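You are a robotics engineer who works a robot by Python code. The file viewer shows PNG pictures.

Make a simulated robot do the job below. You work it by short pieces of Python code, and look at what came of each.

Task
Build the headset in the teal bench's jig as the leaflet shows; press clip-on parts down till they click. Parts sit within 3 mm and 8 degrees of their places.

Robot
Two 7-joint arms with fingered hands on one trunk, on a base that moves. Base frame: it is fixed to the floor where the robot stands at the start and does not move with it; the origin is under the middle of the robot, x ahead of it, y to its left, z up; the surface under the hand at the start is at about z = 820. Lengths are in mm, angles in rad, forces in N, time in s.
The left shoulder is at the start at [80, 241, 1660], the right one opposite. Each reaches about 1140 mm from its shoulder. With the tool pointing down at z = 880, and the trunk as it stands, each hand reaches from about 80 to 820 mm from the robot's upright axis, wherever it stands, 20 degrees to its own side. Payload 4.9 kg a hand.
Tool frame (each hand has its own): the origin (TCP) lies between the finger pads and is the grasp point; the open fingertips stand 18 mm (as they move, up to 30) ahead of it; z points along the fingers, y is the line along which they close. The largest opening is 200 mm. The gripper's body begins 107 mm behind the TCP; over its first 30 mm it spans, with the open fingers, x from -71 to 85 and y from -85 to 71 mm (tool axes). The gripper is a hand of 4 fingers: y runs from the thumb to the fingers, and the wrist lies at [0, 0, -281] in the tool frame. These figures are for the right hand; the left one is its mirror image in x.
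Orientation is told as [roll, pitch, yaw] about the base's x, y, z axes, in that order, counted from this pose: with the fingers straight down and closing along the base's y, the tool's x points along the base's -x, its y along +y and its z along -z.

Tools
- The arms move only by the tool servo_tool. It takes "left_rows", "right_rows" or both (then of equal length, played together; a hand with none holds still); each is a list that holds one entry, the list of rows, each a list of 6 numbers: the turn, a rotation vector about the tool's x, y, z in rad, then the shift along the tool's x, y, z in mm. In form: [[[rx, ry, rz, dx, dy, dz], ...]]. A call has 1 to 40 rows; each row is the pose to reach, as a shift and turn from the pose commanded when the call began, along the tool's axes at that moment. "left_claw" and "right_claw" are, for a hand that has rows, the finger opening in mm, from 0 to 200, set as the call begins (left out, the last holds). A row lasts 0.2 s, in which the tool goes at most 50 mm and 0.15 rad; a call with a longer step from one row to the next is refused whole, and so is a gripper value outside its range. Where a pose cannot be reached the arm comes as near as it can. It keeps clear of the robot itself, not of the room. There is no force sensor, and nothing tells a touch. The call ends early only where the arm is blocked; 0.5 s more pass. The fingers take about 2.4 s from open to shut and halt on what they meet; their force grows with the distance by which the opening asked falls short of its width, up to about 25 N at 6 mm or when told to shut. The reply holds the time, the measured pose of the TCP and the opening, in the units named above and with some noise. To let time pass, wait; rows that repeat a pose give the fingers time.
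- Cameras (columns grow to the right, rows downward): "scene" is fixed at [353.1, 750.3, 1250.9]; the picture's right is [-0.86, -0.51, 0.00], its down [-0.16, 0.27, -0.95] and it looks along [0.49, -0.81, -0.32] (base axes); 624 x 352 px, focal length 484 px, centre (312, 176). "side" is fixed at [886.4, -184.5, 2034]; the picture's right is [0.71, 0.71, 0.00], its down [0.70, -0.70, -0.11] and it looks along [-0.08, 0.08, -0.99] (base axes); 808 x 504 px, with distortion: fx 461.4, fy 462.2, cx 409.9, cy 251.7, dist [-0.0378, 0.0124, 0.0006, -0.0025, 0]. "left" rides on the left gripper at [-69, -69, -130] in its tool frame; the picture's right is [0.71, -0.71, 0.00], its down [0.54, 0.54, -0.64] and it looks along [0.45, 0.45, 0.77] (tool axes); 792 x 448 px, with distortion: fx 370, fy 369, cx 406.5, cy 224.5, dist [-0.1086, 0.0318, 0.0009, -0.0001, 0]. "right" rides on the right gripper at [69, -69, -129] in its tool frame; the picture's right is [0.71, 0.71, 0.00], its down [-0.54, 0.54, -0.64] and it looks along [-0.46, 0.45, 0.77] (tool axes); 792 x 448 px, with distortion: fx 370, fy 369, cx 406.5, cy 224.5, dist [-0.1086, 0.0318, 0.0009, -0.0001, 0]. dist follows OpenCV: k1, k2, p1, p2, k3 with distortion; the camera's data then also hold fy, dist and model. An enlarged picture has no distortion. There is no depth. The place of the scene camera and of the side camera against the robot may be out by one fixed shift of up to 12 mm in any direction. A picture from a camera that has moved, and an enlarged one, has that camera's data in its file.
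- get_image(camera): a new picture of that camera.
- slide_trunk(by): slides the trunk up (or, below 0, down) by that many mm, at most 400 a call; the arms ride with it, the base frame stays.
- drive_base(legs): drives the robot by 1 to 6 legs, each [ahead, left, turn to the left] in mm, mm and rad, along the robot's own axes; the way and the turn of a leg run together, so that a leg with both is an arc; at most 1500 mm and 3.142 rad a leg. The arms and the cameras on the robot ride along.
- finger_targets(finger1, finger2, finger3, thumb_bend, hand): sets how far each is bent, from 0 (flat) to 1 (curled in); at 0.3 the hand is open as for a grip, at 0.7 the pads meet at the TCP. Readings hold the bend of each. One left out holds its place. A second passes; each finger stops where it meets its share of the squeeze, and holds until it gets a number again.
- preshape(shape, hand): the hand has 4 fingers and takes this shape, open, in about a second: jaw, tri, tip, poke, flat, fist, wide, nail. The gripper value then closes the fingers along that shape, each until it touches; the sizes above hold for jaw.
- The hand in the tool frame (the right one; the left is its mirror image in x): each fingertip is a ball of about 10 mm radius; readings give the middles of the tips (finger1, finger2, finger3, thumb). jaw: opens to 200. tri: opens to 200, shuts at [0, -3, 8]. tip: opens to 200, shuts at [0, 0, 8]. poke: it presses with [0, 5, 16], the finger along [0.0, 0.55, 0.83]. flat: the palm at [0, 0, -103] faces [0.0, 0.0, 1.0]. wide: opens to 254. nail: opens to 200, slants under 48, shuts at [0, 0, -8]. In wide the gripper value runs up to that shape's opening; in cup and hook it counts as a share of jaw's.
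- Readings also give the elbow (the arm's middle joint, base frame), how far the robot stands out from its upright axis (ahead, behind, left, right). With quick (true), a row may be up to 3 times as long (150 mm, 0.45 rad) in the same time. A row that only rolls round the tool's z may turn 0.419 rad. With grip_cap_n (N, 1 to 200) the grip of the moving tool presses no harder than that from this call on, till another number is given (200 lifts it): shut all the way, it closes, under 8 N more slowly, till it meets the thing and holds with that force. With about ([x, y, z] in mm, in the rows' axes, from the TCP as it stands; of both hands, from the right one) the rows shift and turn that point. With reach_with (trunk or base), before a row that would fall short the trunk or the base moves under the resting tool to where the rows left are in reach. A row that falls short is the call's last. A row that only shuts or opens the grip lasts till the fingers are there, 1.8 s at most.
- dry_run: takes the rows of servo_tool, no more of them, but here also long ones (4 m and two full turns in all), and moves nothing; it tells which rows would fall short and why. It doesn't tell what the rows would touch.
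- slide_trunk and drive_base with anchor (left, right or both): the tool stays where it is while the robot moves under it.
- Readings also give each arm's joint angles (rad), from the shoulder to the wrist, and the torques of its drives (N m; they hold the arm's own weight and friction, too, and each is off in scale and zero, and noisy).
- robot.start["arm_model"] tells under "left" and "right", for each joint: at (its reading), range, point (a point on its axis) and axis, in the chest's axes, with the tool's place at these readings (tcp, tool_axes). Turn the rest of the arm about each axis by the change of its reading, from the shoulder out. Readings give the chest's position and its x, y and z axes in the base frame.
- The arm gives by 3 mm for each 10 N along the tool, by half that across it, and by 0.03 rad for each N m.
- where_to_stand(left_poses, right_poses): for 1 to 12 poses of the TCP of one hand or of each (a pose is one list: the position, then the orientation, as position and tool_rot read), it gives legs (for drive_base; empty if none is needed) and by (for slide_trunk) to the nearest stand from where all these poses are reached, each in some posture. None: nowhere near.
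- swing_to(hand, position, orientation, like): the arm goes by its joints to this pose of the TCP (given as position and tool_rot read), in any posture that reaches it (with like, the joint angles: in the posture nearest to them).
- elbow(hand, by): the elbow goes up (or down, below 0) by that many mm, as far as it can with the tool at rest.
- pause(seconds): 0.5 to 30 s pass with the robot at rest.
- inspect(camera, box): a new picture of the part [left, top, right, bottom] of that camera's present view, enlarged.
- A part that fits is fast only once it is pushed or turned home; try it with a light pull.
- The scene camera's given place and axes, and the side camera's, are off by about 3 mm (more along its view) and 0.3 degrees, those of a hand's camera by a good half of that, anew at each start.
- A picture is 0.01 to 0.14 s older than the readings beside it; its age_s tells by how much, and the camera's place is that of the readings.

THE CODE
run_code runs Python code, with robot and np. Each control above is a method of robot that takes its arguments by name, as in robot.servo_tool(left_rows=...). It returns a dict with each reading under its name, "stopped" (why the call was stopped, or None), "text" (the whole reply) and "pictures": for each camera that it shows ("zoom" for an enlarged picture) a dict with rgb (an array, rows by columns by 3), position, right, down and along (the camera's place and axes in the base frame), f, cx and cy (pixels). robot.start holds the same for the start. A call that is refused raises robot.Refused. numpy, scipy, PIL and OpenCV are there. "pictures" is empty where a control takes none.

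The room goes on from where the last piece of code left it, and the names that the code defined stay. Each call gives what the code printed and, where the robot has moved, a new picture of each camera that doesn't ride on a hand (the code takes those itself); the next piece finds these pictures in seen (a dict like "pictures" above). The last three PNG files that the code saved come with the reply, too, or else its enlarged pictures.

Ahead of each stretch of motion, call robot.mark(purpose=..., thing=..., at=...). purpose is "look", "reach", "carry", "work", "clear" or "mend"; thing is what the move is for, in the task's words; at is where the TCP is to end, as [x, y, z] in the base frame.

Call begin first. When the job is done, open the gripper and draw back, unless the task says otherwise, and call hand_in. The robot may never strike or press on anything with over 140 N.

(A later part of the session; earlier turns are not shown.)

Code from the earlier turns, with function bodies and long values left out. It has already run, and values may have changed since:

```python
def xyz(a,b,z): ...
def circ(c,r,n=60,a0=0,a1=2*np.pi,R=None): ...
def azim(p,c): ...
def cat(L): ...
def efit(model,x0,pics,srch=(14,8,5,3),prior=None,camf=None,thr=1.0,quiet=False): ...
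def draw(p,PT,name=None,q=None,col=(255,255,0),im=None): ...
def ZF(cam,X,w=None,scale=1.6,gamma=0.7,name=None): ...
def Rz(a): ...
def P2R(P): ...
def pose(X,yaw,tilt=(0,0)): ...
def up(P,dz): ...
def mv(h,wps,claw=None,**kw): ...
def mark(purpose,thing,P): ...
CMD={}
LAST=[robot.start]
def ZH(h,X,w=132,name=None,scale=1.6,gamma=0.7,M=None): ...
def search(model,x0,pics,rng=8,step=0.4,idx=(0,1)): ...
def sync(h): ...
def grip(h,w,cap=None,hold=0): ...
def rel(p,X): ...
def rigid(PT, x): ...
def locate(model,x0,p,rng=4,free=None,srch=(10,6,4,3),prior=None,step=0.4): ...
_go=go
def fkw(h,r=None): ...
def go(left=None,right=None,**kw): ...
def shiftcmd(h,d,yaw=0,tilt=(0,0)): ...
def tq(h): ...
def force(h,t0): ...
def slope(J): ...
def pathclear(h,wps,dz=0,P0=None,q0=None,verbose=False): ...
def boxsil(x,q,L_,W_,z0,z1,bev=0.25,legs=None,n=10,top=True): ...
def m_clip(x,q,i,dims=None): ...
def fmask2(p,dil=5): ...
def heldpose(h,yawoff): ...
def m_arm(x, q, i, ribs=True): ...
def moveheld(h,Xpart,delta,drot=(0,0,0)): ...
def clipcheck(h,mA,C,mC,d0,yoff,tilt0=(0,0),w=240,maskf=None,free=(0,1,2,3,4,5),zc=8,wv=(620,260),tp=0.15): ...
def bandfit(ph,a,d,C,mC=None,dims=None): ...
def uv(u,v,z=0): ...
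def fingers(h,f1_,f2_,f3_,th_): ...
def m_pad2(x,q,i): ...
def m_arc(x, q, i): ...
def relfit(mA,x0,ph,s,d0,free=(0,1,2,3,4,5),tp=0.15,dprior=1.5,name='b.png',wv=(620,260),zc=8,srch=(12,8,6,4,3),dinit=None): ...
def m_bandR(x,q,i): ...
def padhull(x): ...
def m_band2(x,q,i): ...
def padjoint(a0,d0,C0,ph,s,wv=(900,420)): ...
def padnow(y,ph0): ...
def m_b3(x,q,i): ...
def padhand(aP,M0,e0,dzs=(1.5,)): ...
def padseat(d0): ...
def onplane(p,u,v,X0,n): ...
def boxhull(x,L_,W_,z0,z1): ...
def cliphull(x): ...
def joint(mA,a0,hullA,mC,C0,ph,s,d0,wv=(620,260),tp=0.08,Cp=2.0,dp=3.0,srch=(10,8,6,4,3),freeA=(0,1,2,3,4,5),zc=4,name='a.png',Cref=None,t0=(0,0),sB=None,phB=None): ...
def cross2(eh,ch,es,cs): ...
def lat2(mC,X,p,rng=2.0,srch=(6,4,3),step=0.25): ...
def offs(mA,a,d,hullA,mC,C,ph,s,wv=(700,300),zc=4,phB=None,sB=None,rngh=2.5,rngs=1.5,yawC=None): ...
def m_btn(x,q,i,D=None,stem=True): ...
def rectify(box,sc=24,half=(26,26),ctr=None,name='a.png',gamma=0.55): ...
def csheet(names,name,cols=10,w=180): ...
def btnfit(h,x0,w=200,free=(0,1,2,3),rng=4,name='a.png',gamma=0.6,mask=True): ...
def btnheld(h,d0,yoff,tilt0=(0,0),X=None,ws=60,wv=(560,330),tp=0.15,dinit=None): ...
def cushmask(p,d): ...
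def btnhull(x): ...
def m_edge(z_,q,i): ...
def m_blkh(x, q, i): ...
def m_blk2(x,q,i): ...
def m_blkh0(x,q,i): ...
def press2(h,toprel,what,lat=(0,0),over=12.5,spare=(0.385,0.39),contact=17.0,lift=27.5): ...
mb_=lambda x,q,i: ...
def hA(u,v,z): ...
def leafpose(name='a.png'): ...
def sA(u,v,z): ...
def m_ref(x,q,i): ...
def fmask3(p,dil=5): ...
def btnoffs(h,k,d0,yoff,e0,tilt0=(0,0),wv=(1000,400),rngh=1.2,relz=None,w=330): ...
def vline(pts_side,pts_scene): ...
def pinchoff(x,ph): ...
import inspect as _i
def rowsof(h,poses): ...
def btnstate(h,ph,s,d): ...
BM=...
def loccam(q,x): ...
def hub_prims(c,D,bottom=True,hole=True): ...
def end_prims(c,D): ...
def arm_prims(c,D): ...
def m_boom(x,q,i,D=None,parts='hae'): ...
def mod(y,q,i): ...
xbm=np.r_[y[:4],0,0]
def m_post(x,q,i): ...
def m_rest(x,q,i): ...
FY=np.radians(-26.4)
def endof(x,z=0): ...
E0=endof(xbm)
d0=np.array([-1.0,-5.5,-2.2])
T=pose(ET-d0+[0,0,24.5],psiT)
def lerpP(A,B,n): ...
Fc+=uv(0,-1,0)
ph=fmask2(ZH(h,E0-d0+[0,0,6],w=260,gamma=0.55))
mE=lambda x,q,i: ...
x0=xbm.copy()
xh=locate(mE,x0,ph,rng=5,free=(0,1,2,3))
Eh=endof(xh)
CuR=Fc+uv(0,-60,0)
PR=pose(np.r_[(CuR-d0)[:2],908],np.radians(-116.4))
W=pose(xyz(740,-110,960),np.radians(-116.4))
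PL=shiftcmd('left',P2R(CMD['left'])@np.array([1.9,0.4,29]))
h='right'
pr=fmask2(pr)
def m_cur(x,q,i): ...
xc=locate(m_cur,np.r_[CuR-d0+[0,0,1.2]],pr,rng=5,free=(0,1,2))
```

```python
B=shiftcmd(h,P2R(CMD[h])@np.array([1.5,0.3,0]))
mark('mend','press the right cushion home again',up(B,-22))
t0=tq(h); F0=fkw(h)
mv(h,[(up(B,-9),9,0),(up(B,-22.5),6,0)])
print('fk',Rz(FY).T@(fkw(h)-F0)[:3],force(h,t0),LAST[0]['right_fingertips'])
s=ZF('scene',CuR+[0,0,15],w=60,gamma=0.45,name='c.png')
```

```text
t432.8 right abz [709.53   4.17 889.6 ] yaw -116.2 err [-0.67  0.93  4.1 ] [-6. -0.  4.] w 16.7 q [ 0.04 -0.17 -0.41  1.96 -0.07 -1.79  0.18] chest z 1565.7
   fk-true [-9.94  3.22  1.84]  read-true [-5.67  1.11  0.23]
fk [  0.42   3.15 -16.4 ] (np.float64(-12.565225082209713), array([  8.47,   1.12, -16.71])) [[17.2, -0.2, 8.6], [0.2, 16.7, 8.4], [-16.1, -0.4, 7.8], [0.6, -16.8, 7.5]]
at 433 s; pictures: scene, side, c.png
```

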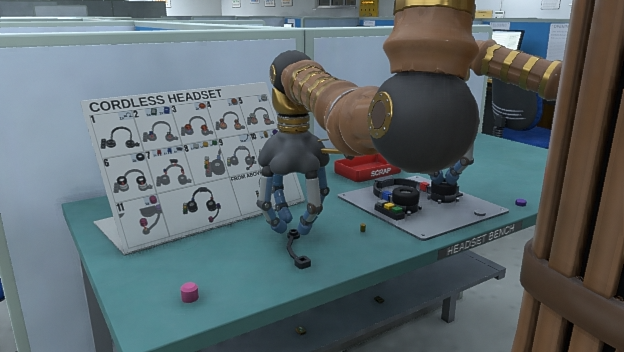

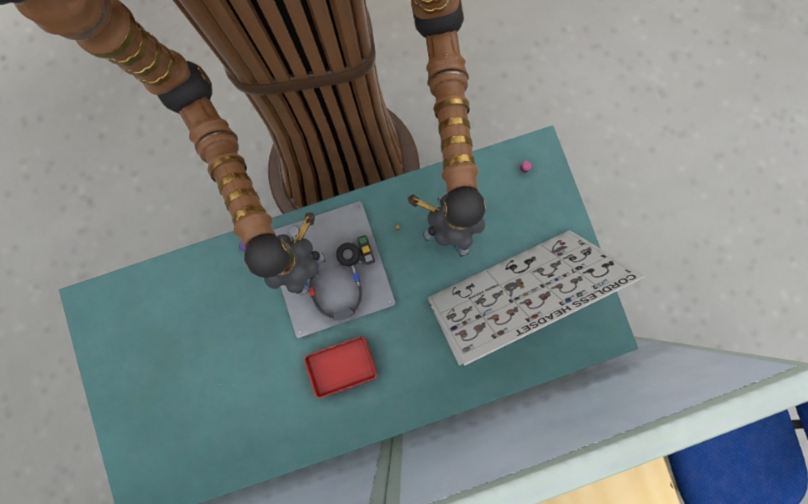

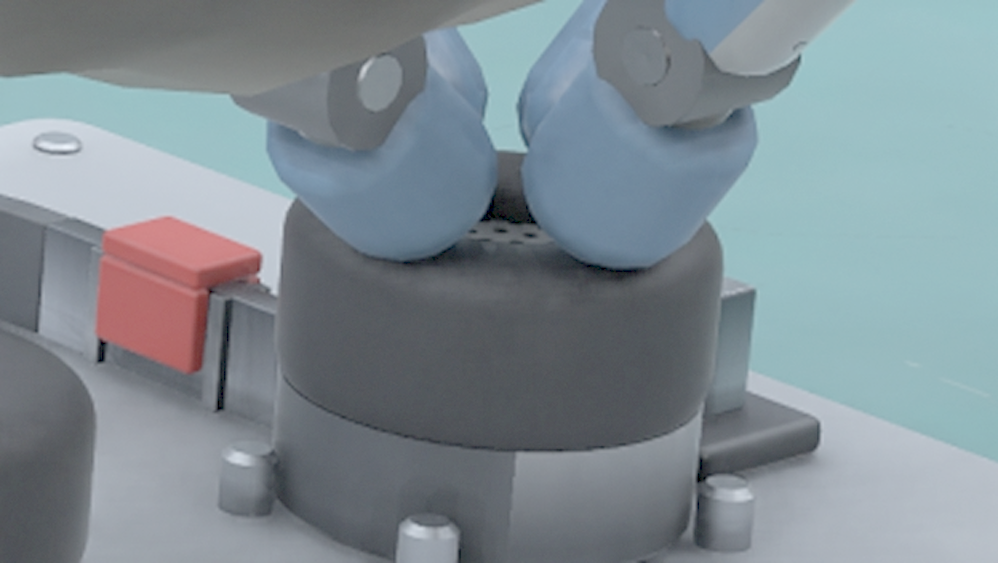

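```python
mv(h,[(up(B,-26.5),4,0)])
print('fk',Rz(FY).T@(fkw(h)-F0)[:3],force(h,t0),LAST[0]['right_fingertips'])
h='left'
ph=fmask2(ZH(h,Eh+[0,0,6],w=260,gamma=0.55))
mE=lambda x,q,i: m_boom(x,q,i,parts='e')
xh=locate(mE,xh,ph,rng=3,free=(0,1,2))
Eh=endof(xh); print(rel(ph,Eh),Eh-E0,np.degrees(xh[3]),LAST[0]['left_fingertips'])
draw(ph,mE(xh,ph,0),name='a.png')
```

```text
t433.5 right abz [709.62   4.22 889.3 ] yaw -116.1 err [-0.57  0.93  7.8 ] [-5.  1.  5.] w 17.2 q [ 0.04 -0.17 -0.4   1.95 -0.07 -1.8   0.18] chest z 1566.6
   fk-true [-10.12   2.02   6.63]  read-true [-5.58  1.15  3.93]
fk [  0.24   1.94 -15.61] (np.float64(-22.252251265450468), array([  7.  ,   0.46, -25.78])) [[17.2, -0.2, 8.6], [0.2, 16.7, 8.4], [-16.1, -0.4, 7.8], [0.6, -16.8, 7.5]]
  fit n=102 med=0.44 px inl=0.83
[ 0.48  1.12 37.48] [0.24 6.72 0.51] -28.36900487148644 [[-28.6, -0.3, 7.5], [0.0, 28.2, 7.8], [28.5, 0.3, 8.1], [-0.4, -28.2, 8.5]]
at 434 s; pictures: scene, side, a.png
```

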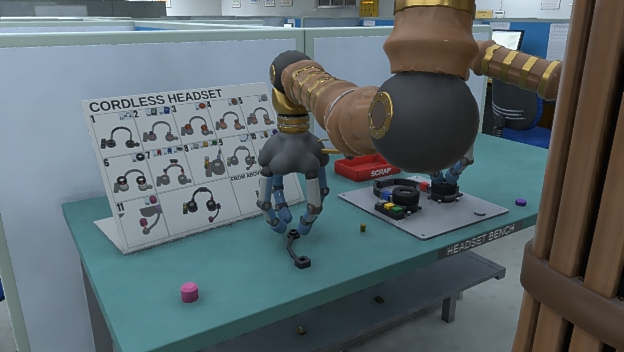

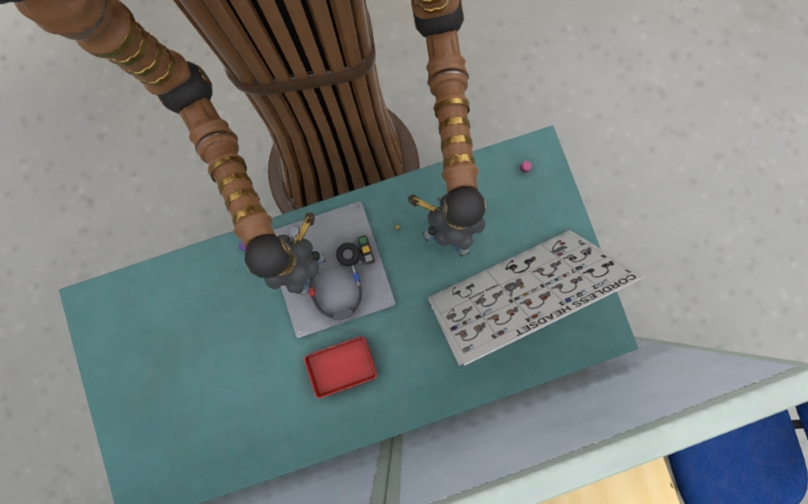

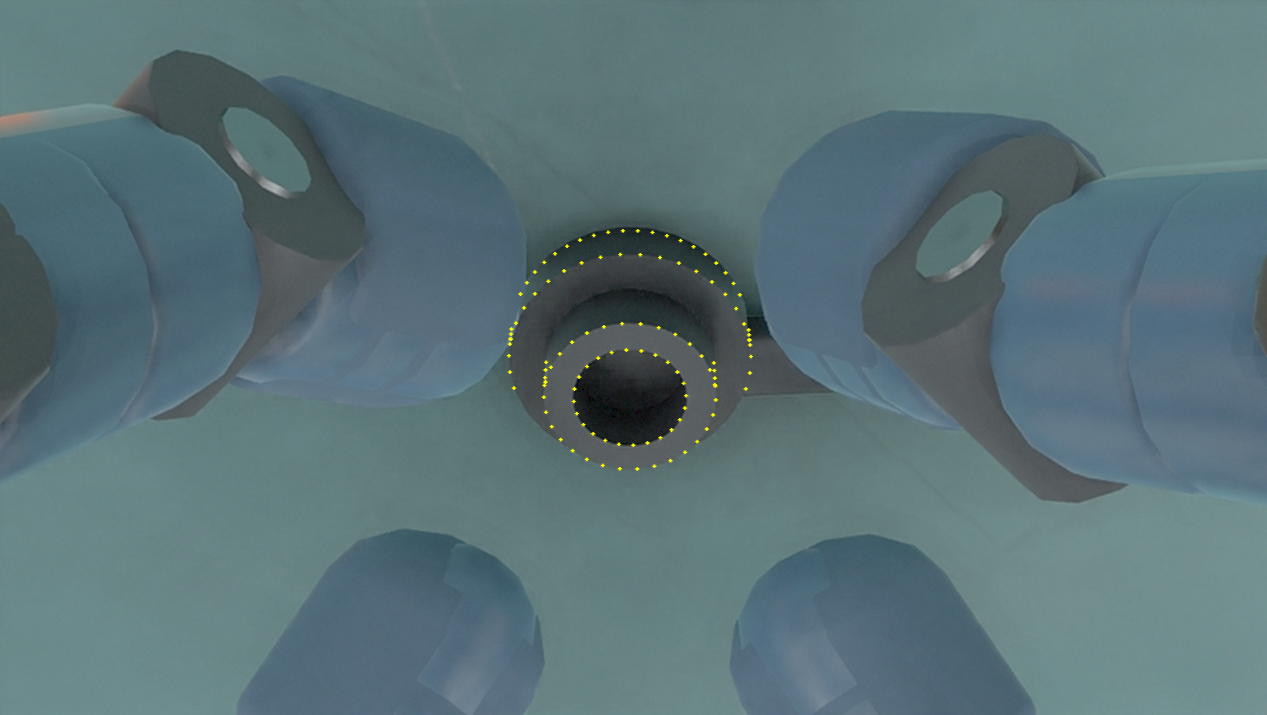

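```python
PL=shiftcmd('left',P2R(CMD['left'])@np.array([0.5,1.1,14.0]))
A=CMD['right'].copy(); A[2]=915
WR=pose(xyz(700,-290,935),np.radians(-116.4))
mark('reach','boom',PL)
go(left=[(PL,4,0)],right=[(A,14,10),(WR,40,0)])
ph=fmask2(ZH(h,Eh+[0,0,6],w=260,gamma=0.55))
xh=locate(mE,xh,ph,rng=3,free=(0,1,2))
Eh=endof(xh); print(rel(ph,Eh),Eh-E0,np.degrees(xh[3]),LAST[0]['left_fingertips'])
draw(ph,mE(xh,ph,0),name='a.png')
s=ZF('scene',E0+[0,0,10],w=50,gamma=0.5,name='b.png')
sR=ZF('scene',Fc+uv(0,-60,4),w=48,gamma=0.4,scale=1.6,name='c.png')
```

```text
t436.8 left abz [735.14 393.47 846.6 ] yaw -114.2 err [-3.59 -2.16  0.89] [ 2.  0. -7.] w 37.8 q [-0.53 -0.38  0.51  1.98  0.18 -1.64  0.26] chest z 1564.7
t436.8 right abz [ 701.9  -288.95  935.4 ] yaw -116.1 err [2.17 0.1  0.4 ] [-5.  1.  5.] w 15.7 q [ 0.28 -0.08  0.04  2.   -0.   -1.91 -0.49] chest z 1564.7
   fk-true [-3.31 -1.2  -0.23]  read-true [-0.35 -2.52  1.03]
   fk-true [-6.66  0.84 -3.06]  read-true [-2.75  1.63 -3.47]
  fit n=109 med=0.41 px inl=0.89
[ 0.44 -0.94 24.15] [-0.93  5.77  2.44] -28.36900487148644 [[-28.6, -0.3, 7.5], [0.0, 28.2, 7.8], [28.5, 0.3, 8.1], [-0.4, -28.2, 8.5]]
at 437 s; pictures: scene, side, a.png, b.png, c.png
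```

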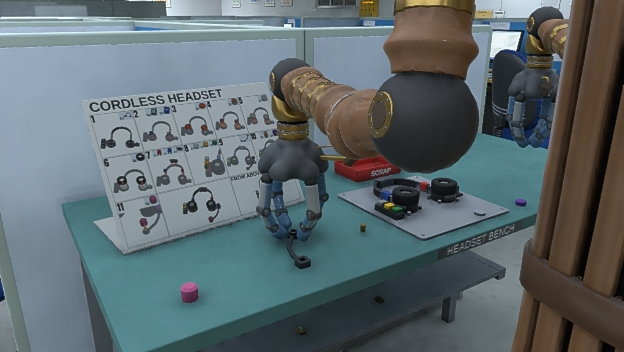

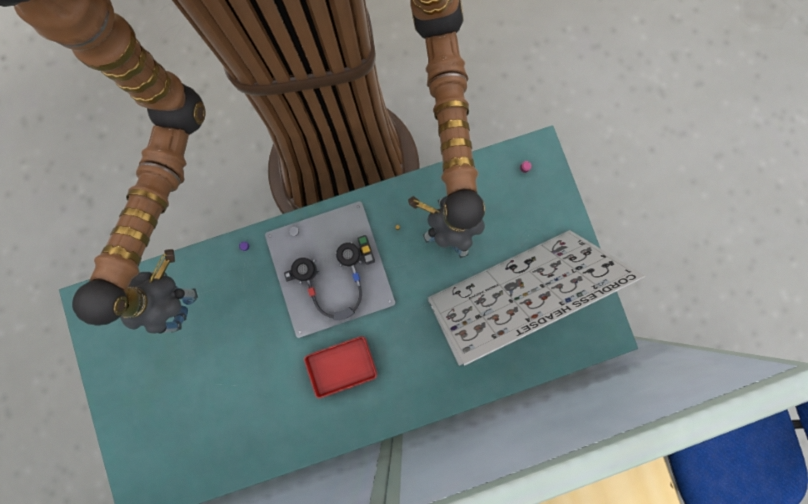

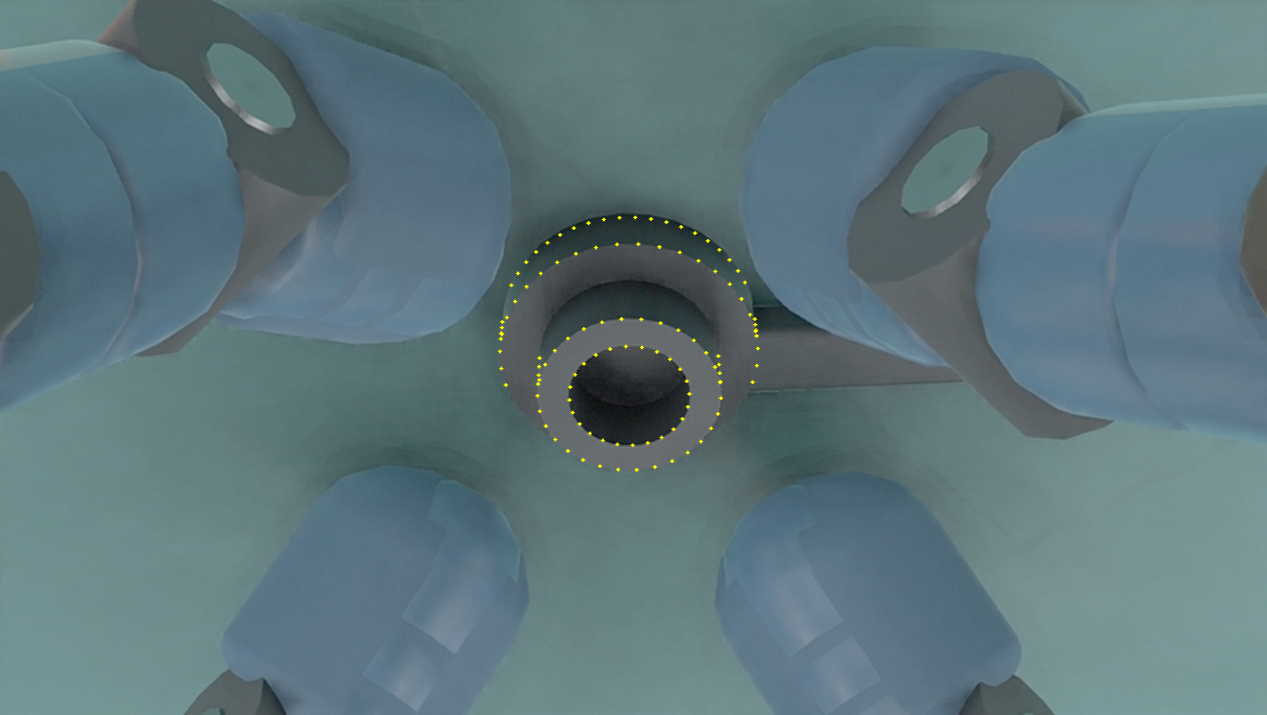

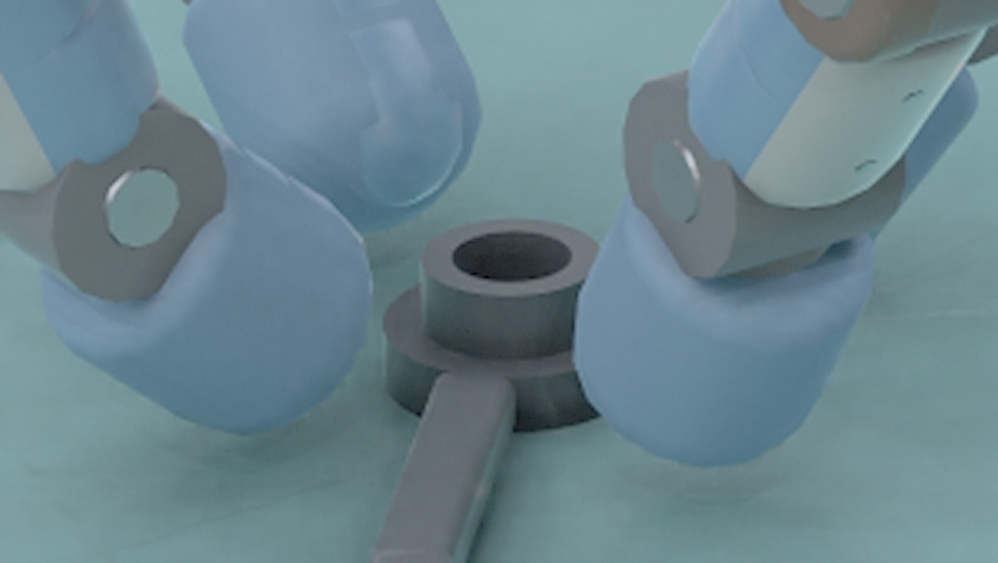

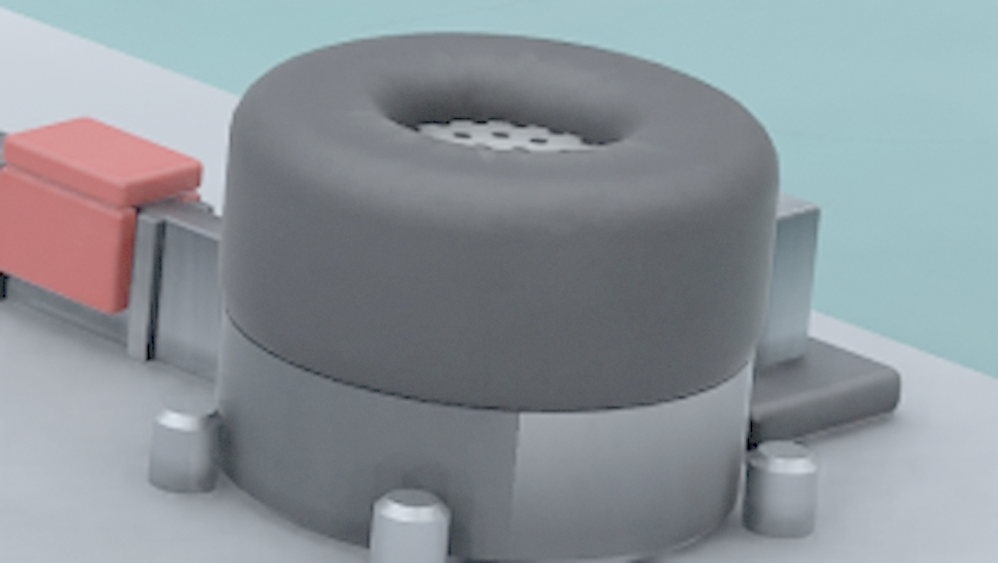

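```python
r=grip(h,0,cap=9)
mark('carry','boom',T)
mv(h,[(up(CMD[h],12),6,0)])
print(LAST[0]['left_fingertips'])
s=ZF('scene',xyz(684,412,832),w=84,gamma=0.5,name='b.png',scale=2.2)
ph=fmask2(ZH(h,Eh+[0,0,18],w=300,gamma=0.55,name='a.png'))
```

```text
t438.3 left abz [735.14 393.47 847.1 ] yaw -114.2 err [-3.59 -2.16  1.39] [ 2.  0. -7.] w 9.4 q [-0.53 -0.38  0.51  1.98  0.18 -1.64  0.26] chest z 1564.7
   fk-true [-3.33 -1.34  0.58]  read-true [-0.35 -2.52  1.53]
[[-13.2, 0.0, 6.4], [0.3, 17.3, 8.0], [16.3, 0.8, 7.8], [-0.3, -13.0, 8.5]]
t439.4 left abz [735.6  395.25 857.5 ] yaw -114.2 err [-2.39 -0.76 -0.21] [ 2.  0. -7.] w 0.1 q [-0.52 -0.38  0.51  2.01  0.18 -1.67  0.26] chest z 1564.6
   fk-true [-3.57 -1.18 -0.67]  read-true [ 0.1  -0.73 -0.07]
[[-12.1, 0.5, 10.0], [0.0, 13.2, 9.8], [12.4, -0.1, 10.0], [0.1, -9.5, 9.4]]
at 439 s; pictures: scene, side, b.png, a.png
```

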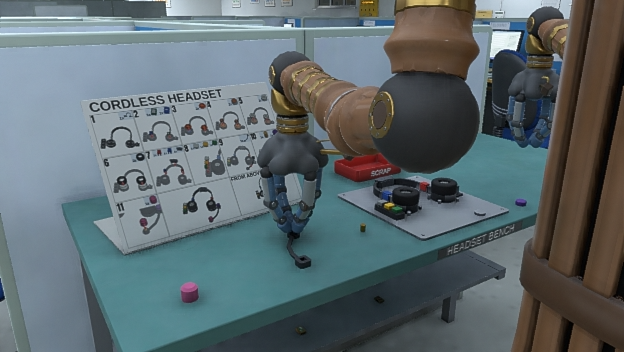

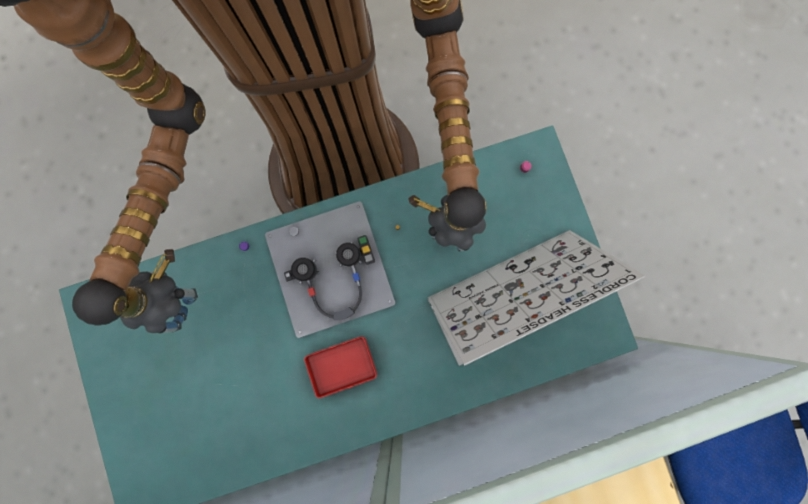

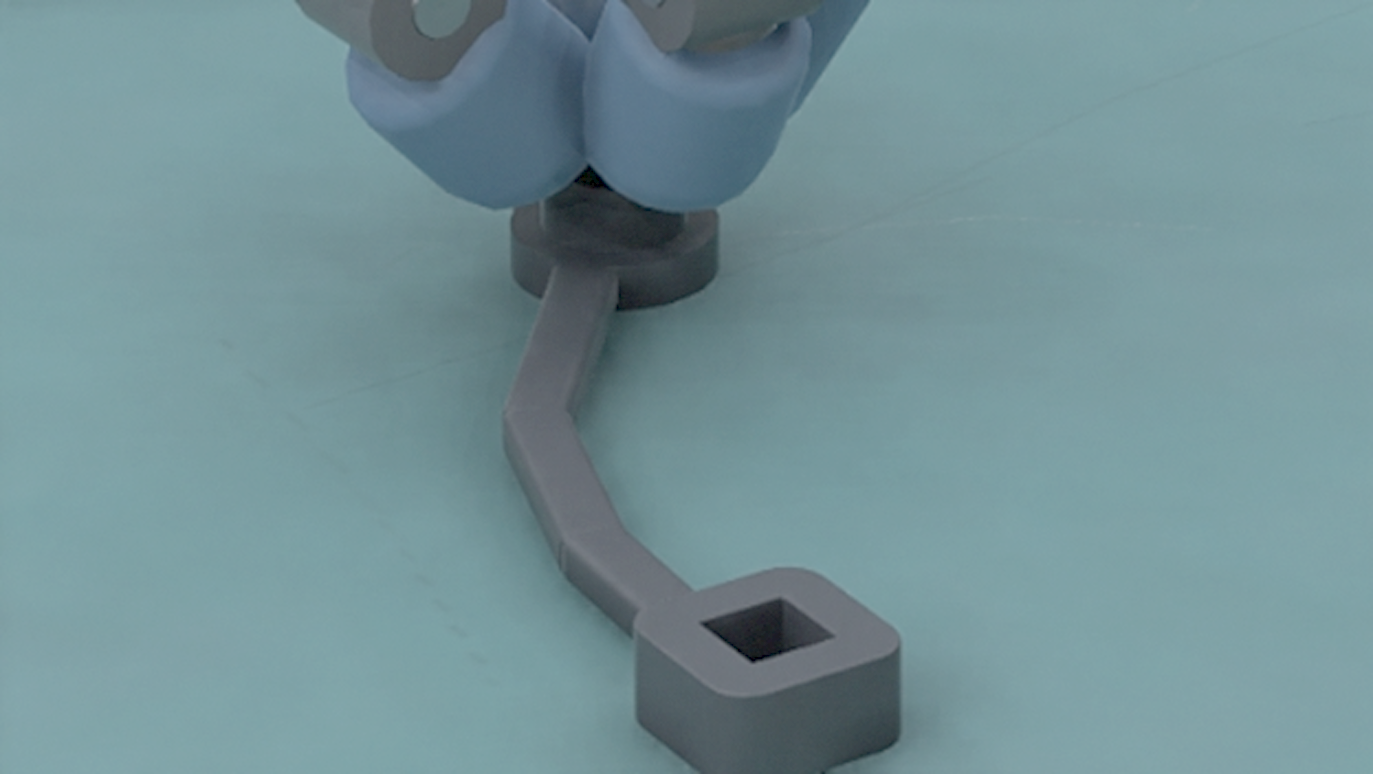

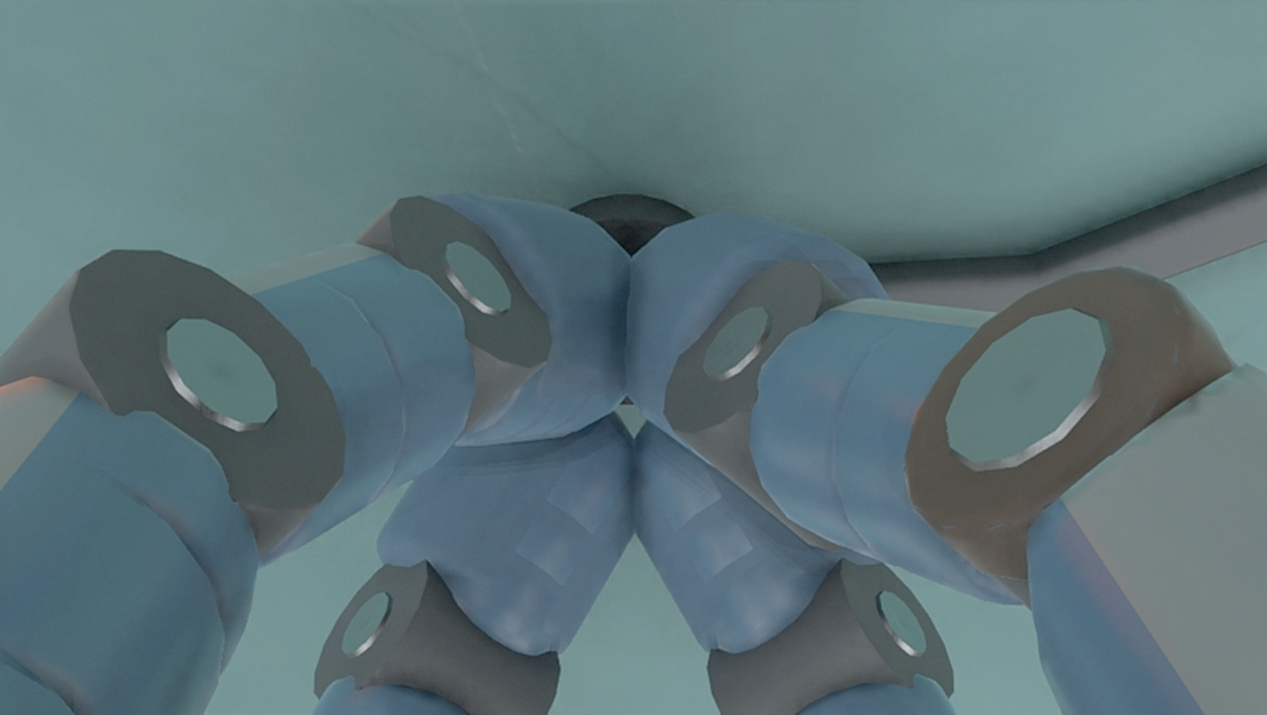

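```python
mark('mend','boom',up(CMD[h],-14.5))
grip(h,34,cap=200)
ph=fmask2(ZH(h,Eh+[0,0,6],w=260,gamma=0.55))
xh=locate(mE,xh,ph,rng=3,free=(0,1,2))
Eh=endof(xh); r0=rel(ph,Eh); print(r0)
mv(h,[(shiftcmd(h,P2R(CMD[h])@np.array([r0[0],r0[1],r0[2]-21.6])),7,0)])
ph=fmask2(ZH(h,Eh+[0,0,6],w=260,gamma=0.55))
xh=locate(mE,xh,ph,rng=3,free=(0,1,2))
Eh=endof(xh); print(rel(ph,Eh),LAST[0]['left_fingertips'])
draw(ph,mE(xh,ph,0),name='a.png')
s=ZF('scene',E0+[0,0,10],w=50,gamma=0.5,name='b.png')
```

```text
t440.4 left abz [735.51 395.43 857.4 ] yaw -114.2 err [-2.39 -0.56 -0.31] [ 2.  0. -7.] w 34.3 q [-0.52 -0.38  0.51  2.01  0.18 -1.67  0.26] chest z 1564.7
   fk-true [-3.52 -1.11 -0.57]  read-true [ 0.01 -0.55 -0.17]
[[-27.8, 0.0, 8.3], [0.0, 27.0, 8.2], [25.9, -0.2, 8.0], [-0.4, -26.4, 7.8]]
  fit n=90 med=0.42 px inl=0.81
[-1.15  0.25 35.27]
t441.3 left abz [736.49 393.91 844.6 ] yaw -114.2 err [-1.95 -1.21  0.56] [ 3.  1. -7.] w 34.1 q [-0.52 -0.38  0.5   1.97  0.18 -1.64  0.26] chest z 1564.7
   fk-true [-2.88 -1.23  0.04]  read-true [ 0.69 -0.94  0.7 ]
  fit n=109 med=0.37 px inl=0.88
[ 0.95 -0.16 22.53] [[-27.8, 0.0, 8.3], [0.0, 27.0, 8.2], [25.9, -0.2, 8.0], [-0.4, -26.4, 7.8]]
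at 441 s; pictures: scene, side, a.png, b.png
```

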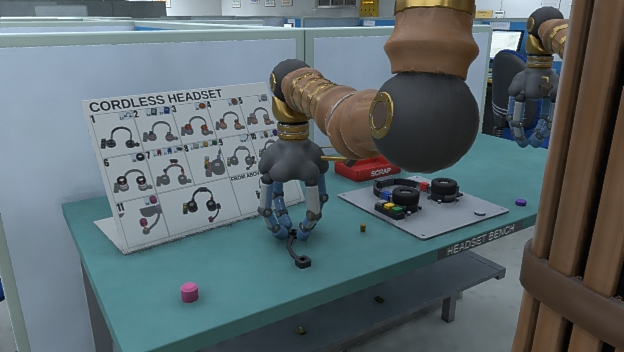

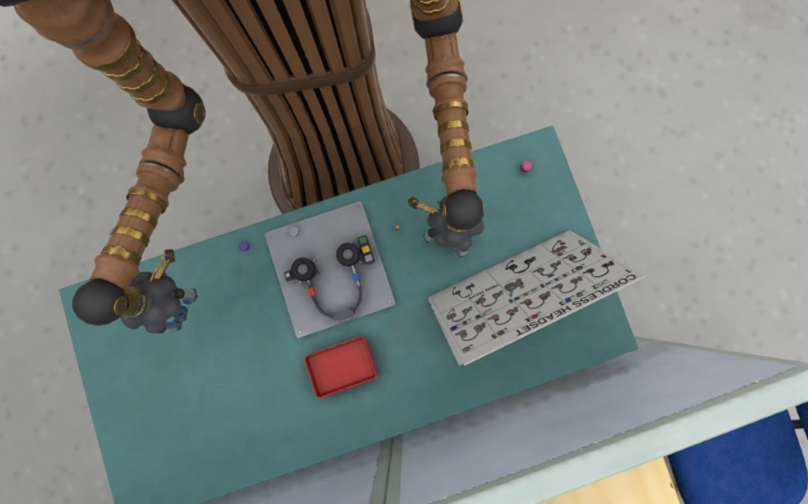

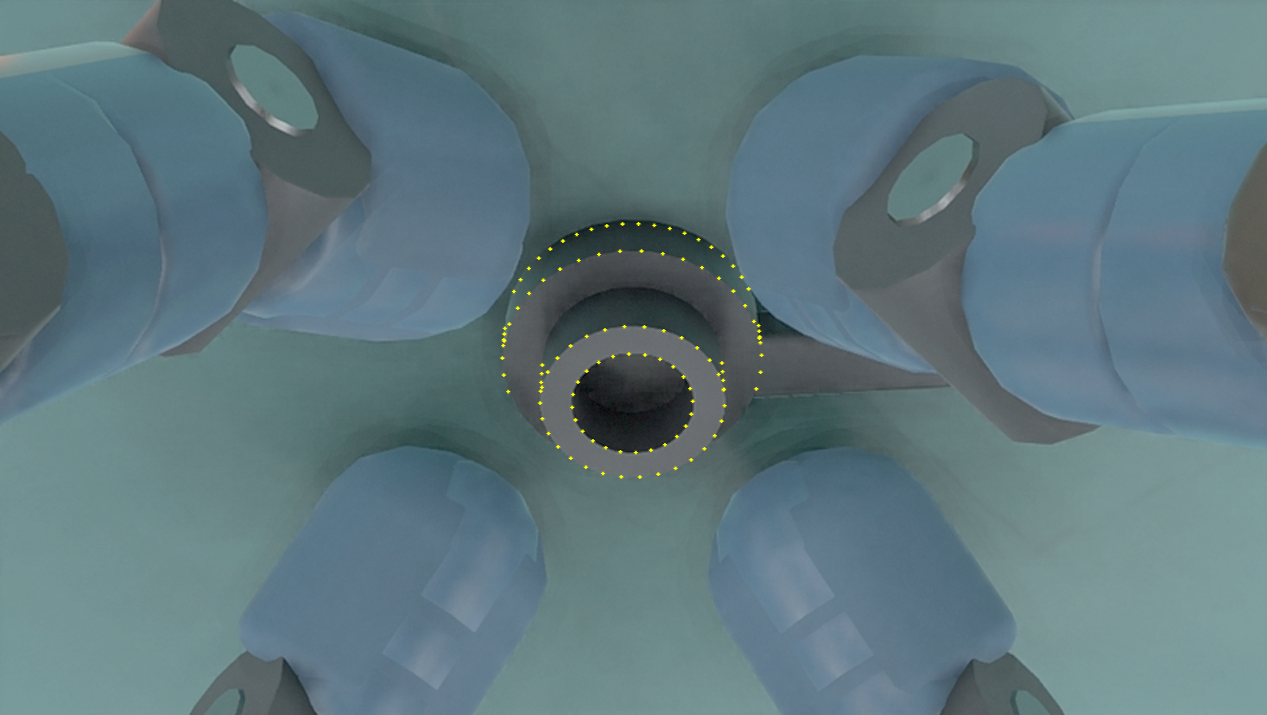

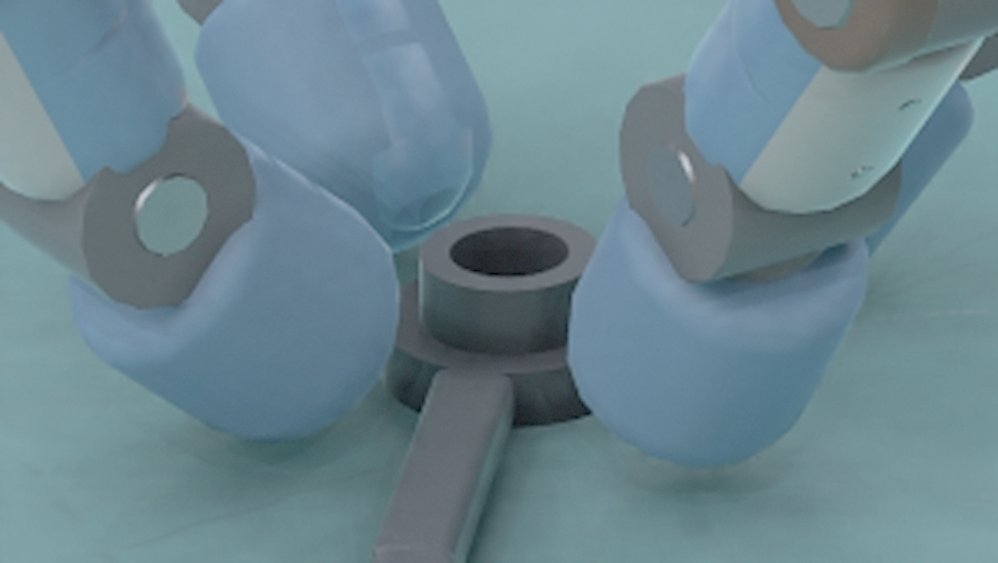

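```python
mv(h,[(shiftcmd(h,P2R(CMD[h])@np.array([0.8,0,1.6])),4,0)])
r=grip(h,0,cap=7)
ph=fmask2(ZH(h,Eh+[0,0,6],w=260,gamma=0.55,name='a.png'))
s=ZF('scene',E0+[0,0,10],w=50,gamma=0.5,name='b.png')
```

```text
t441.9 left abz [735.91 394.85 840.9 ] yaw -114.2 err [-2.37 -0.84 -1.54] [ 3.  1. -7.] w 34.1 q [-0.52 -0.38  0.5   1.97  0.18 -1.63  0.26] chest z 1564.7
   fk-true [-2.26 -1.73 -0.4 ]  read-true [ 0.15 -0.8  -1.4 ]
t443.1 left abz [736.13 393.95 841.3 ] yaw -114.2 err [-2.57 -1.74 -1.14] [ 2.  0. -7.] w 15.6 q [-0.52 -0.38  0.5   1.97  0.18 -1.64  0.26] chest z 1564.7
   fk-true [-2.58 -1.8  -0.37]  read-true [ 0.37 -1.7  -1.  ]
[[-17.3, 0.4, 7.9], [0.4, 17.0, 7.9], [17.6, 0.1, 8.0], [-0.5, -17.3, 7.4]]
at 443 s; pictures: scene, side, a.png, b.png
```

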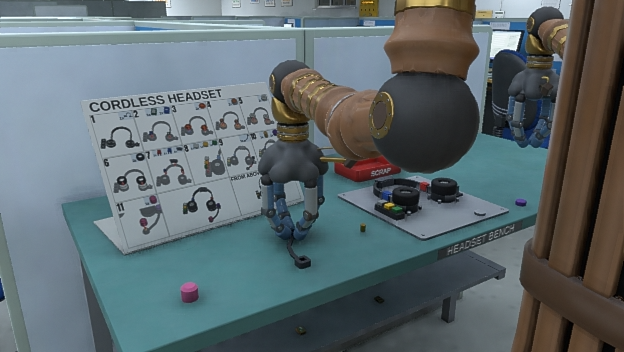

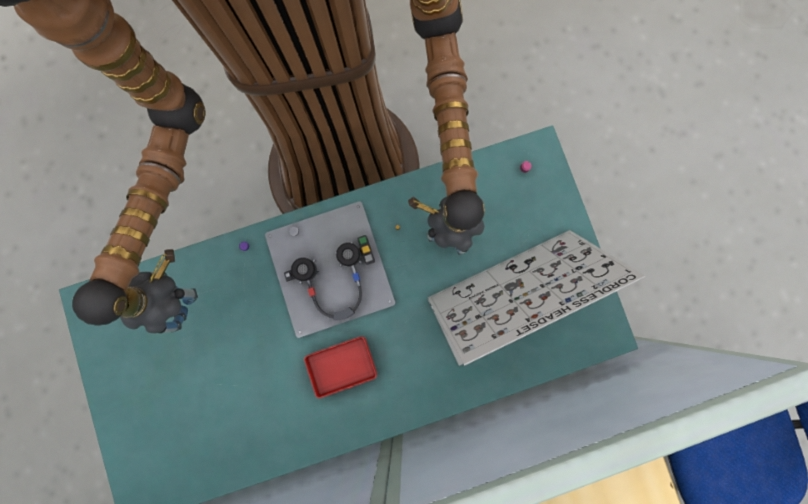

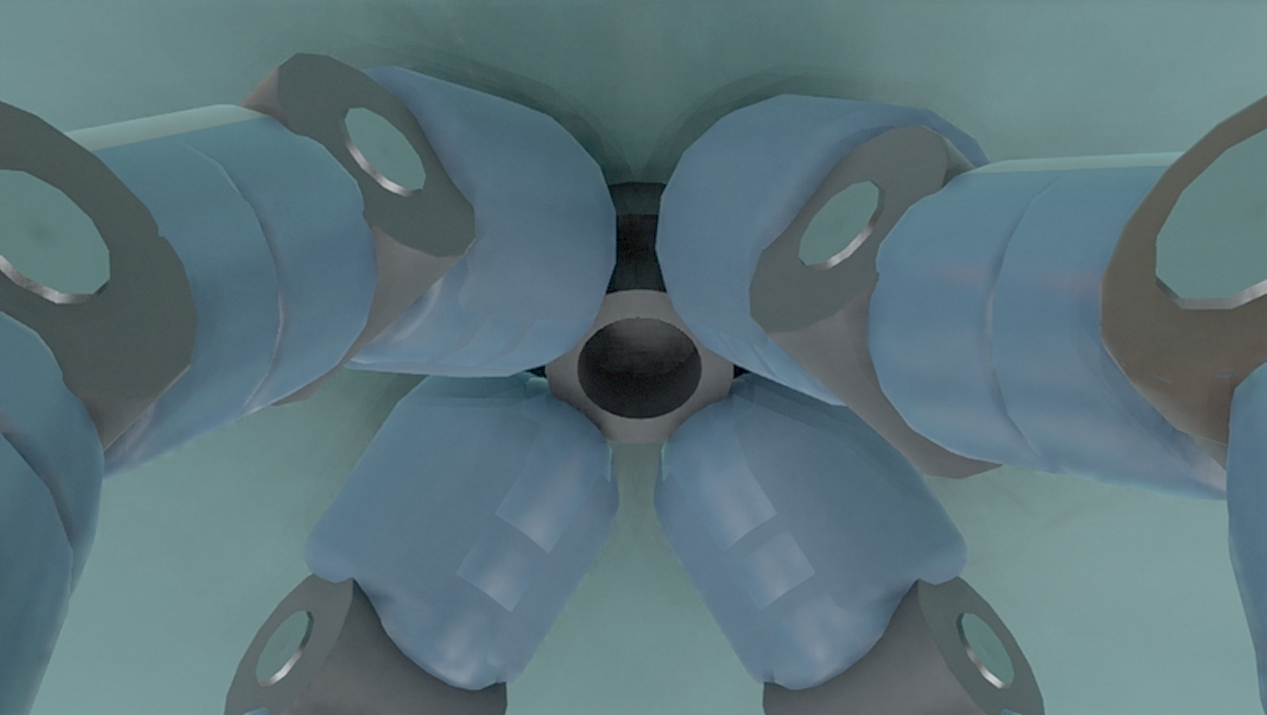

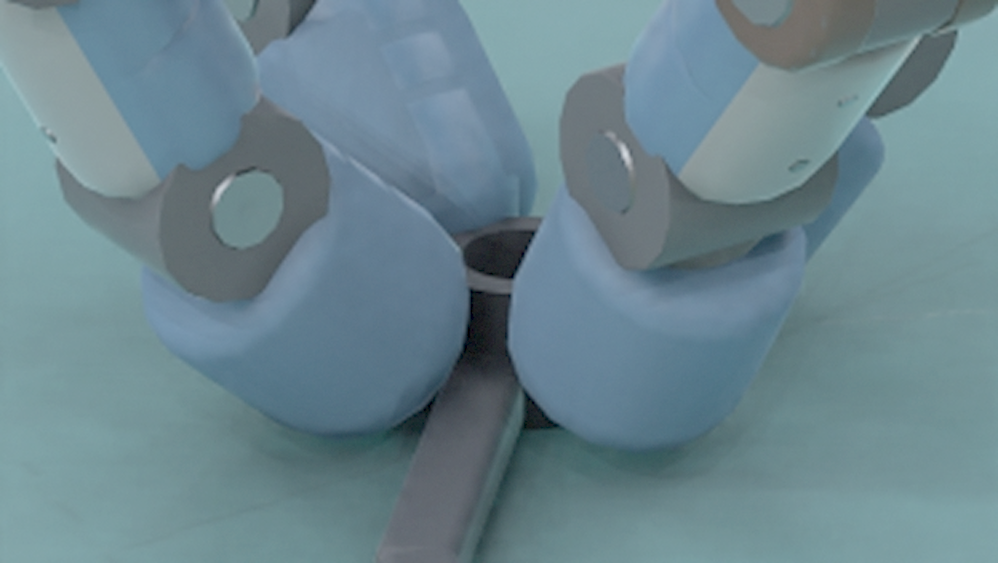

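```python
mark('carry','boom',T)
mv(h,[(up(CMD[h],14),6,0)])
print(LAST[0]['left_fingertips'])
s=ZF('scene',xyz(680,412,828),w=90,gamma=0.5,name='b.png',scale=2.2)
ph=fmask2(ZH(h,Eh+[0,0,18],w=300,gamma=0.55,name='a.png'))
```

```text
t444.3 left abz [735.02 395.08 855.8 ] yaw -114.2 err [-3.07 -0.24 -0.64] [ 2.  0. -7.] w 16.0 q [-0.54 -0.38  0.52  2.01  0.18 -1.67  0.27] chest z 1564.4
   fk-true [-3.5  -1.55  1.07]  read-true [-0.74 -0.57 -0.5 ]
[[-16.2, 0.5, 7.8], [-0.2, 16.7, 8.6], [16.9, -0.6, 7.2], [-0.1, -16.1, 8.0]]
at 444 s; pictures: scene, side, b.png, a.png
```

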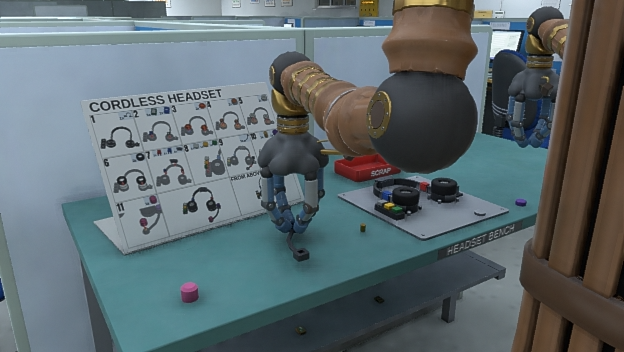

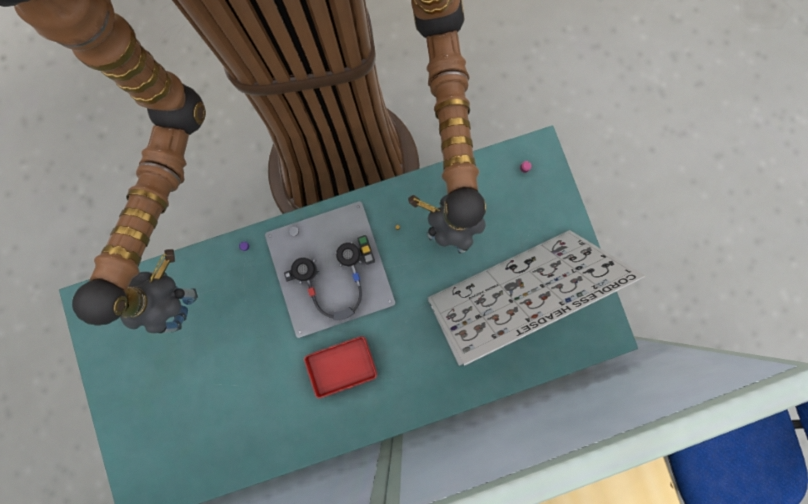

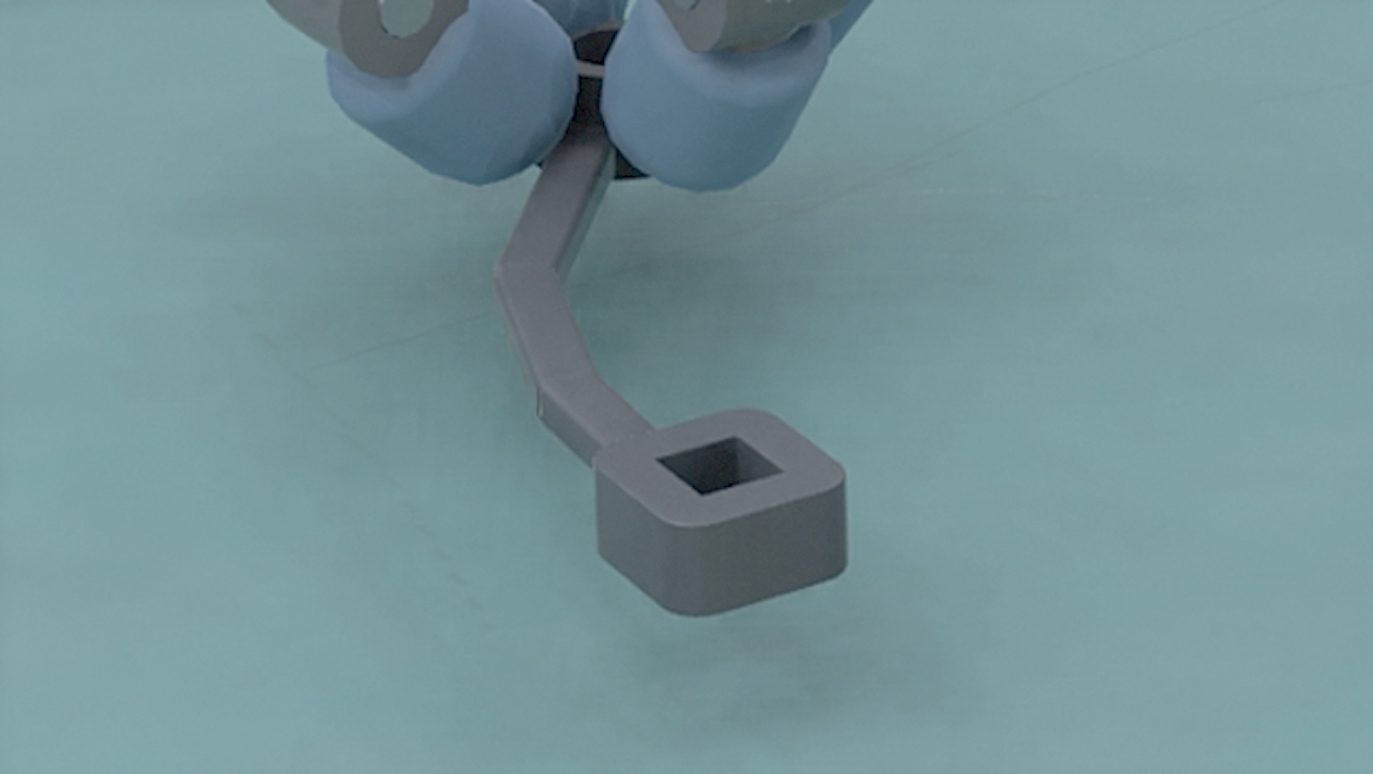

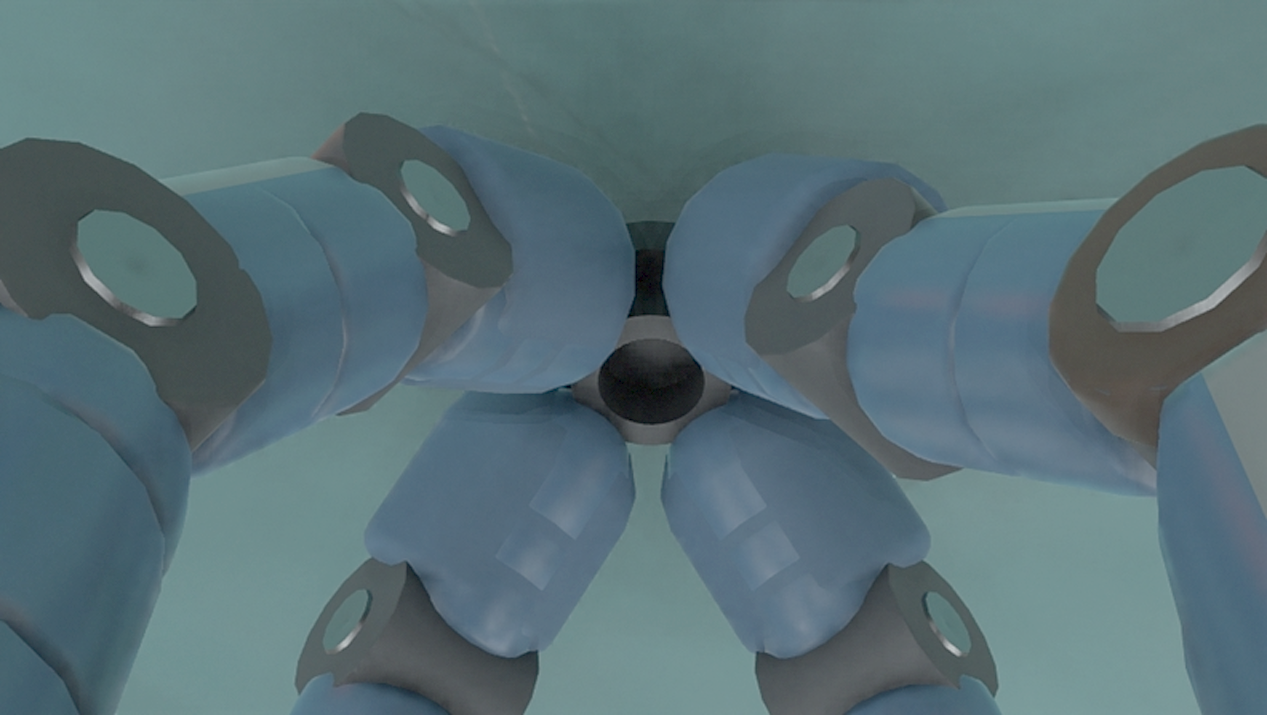

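```python
def m_sock(x,q,i):
    e=np.array([BM['ex'],BM['ey'],BM['hz']]); return rigid(circ(e,BM['ri'],30),x)
mH=lambda x,q,i: m_boom(x,q,i,parts='ha')
x0=xh.copy(); x0[2]+=13.5
phE=fmask2(ZH(h,endof(x0,10),w=140,gamma=0.55)); M=phE['M']
phH=fmask2(ZH(h,x0[:3]+Rz(x0[3])@np.array([20,0,6]),w=230,gamma=0.55,M=M))
s=fmask2(s,3)
xa=search(mH,x0,[phH],rng=5,step=0.5)
xs=search(mH,np.r_[xa[:3]+[0,-6,-2],xa[3:]],[s],rng=4,step=0.5,idx=(0,2))
def mod(y,q,i):
    x=y[:6].copy()
    if i==2: x[:3]+=y[6:9]
    return m_sock(x,q,i) if i==0 else mH(x,q,i)
y=efit(mod,np.r_[xa,xs[:3]-xa[:3]],[phE,phH,s],srch=(14,10,6,4,3),prior=lambda y:np.r_[(y[6:9]-[0,-6,-2])/1.5])
xa=y[:6]; print('hub rel',rel(phE,xa[:3]),'end rel',rel(phE,endof(xa)),'yaw',np.degrees(xa[3]),'tilt',np.degrees(xa[4:6]),'d',y[6:])
draw(phH,mod(y,phH,1),name='a.png'); draw(s,mod(y,s,2),name='b.png')
```

```text
fit n=245 med=1.00 px inl=0.65
hub rel [  52.87 -106.     20.38] end rel [ 2.39 -0.08 18.26] yaw -28.874153541715778 tilt [-1.56  0.39] d [-0.03 -8.75 -0.56]
at 444 s; pictures: a.png, b.png
```

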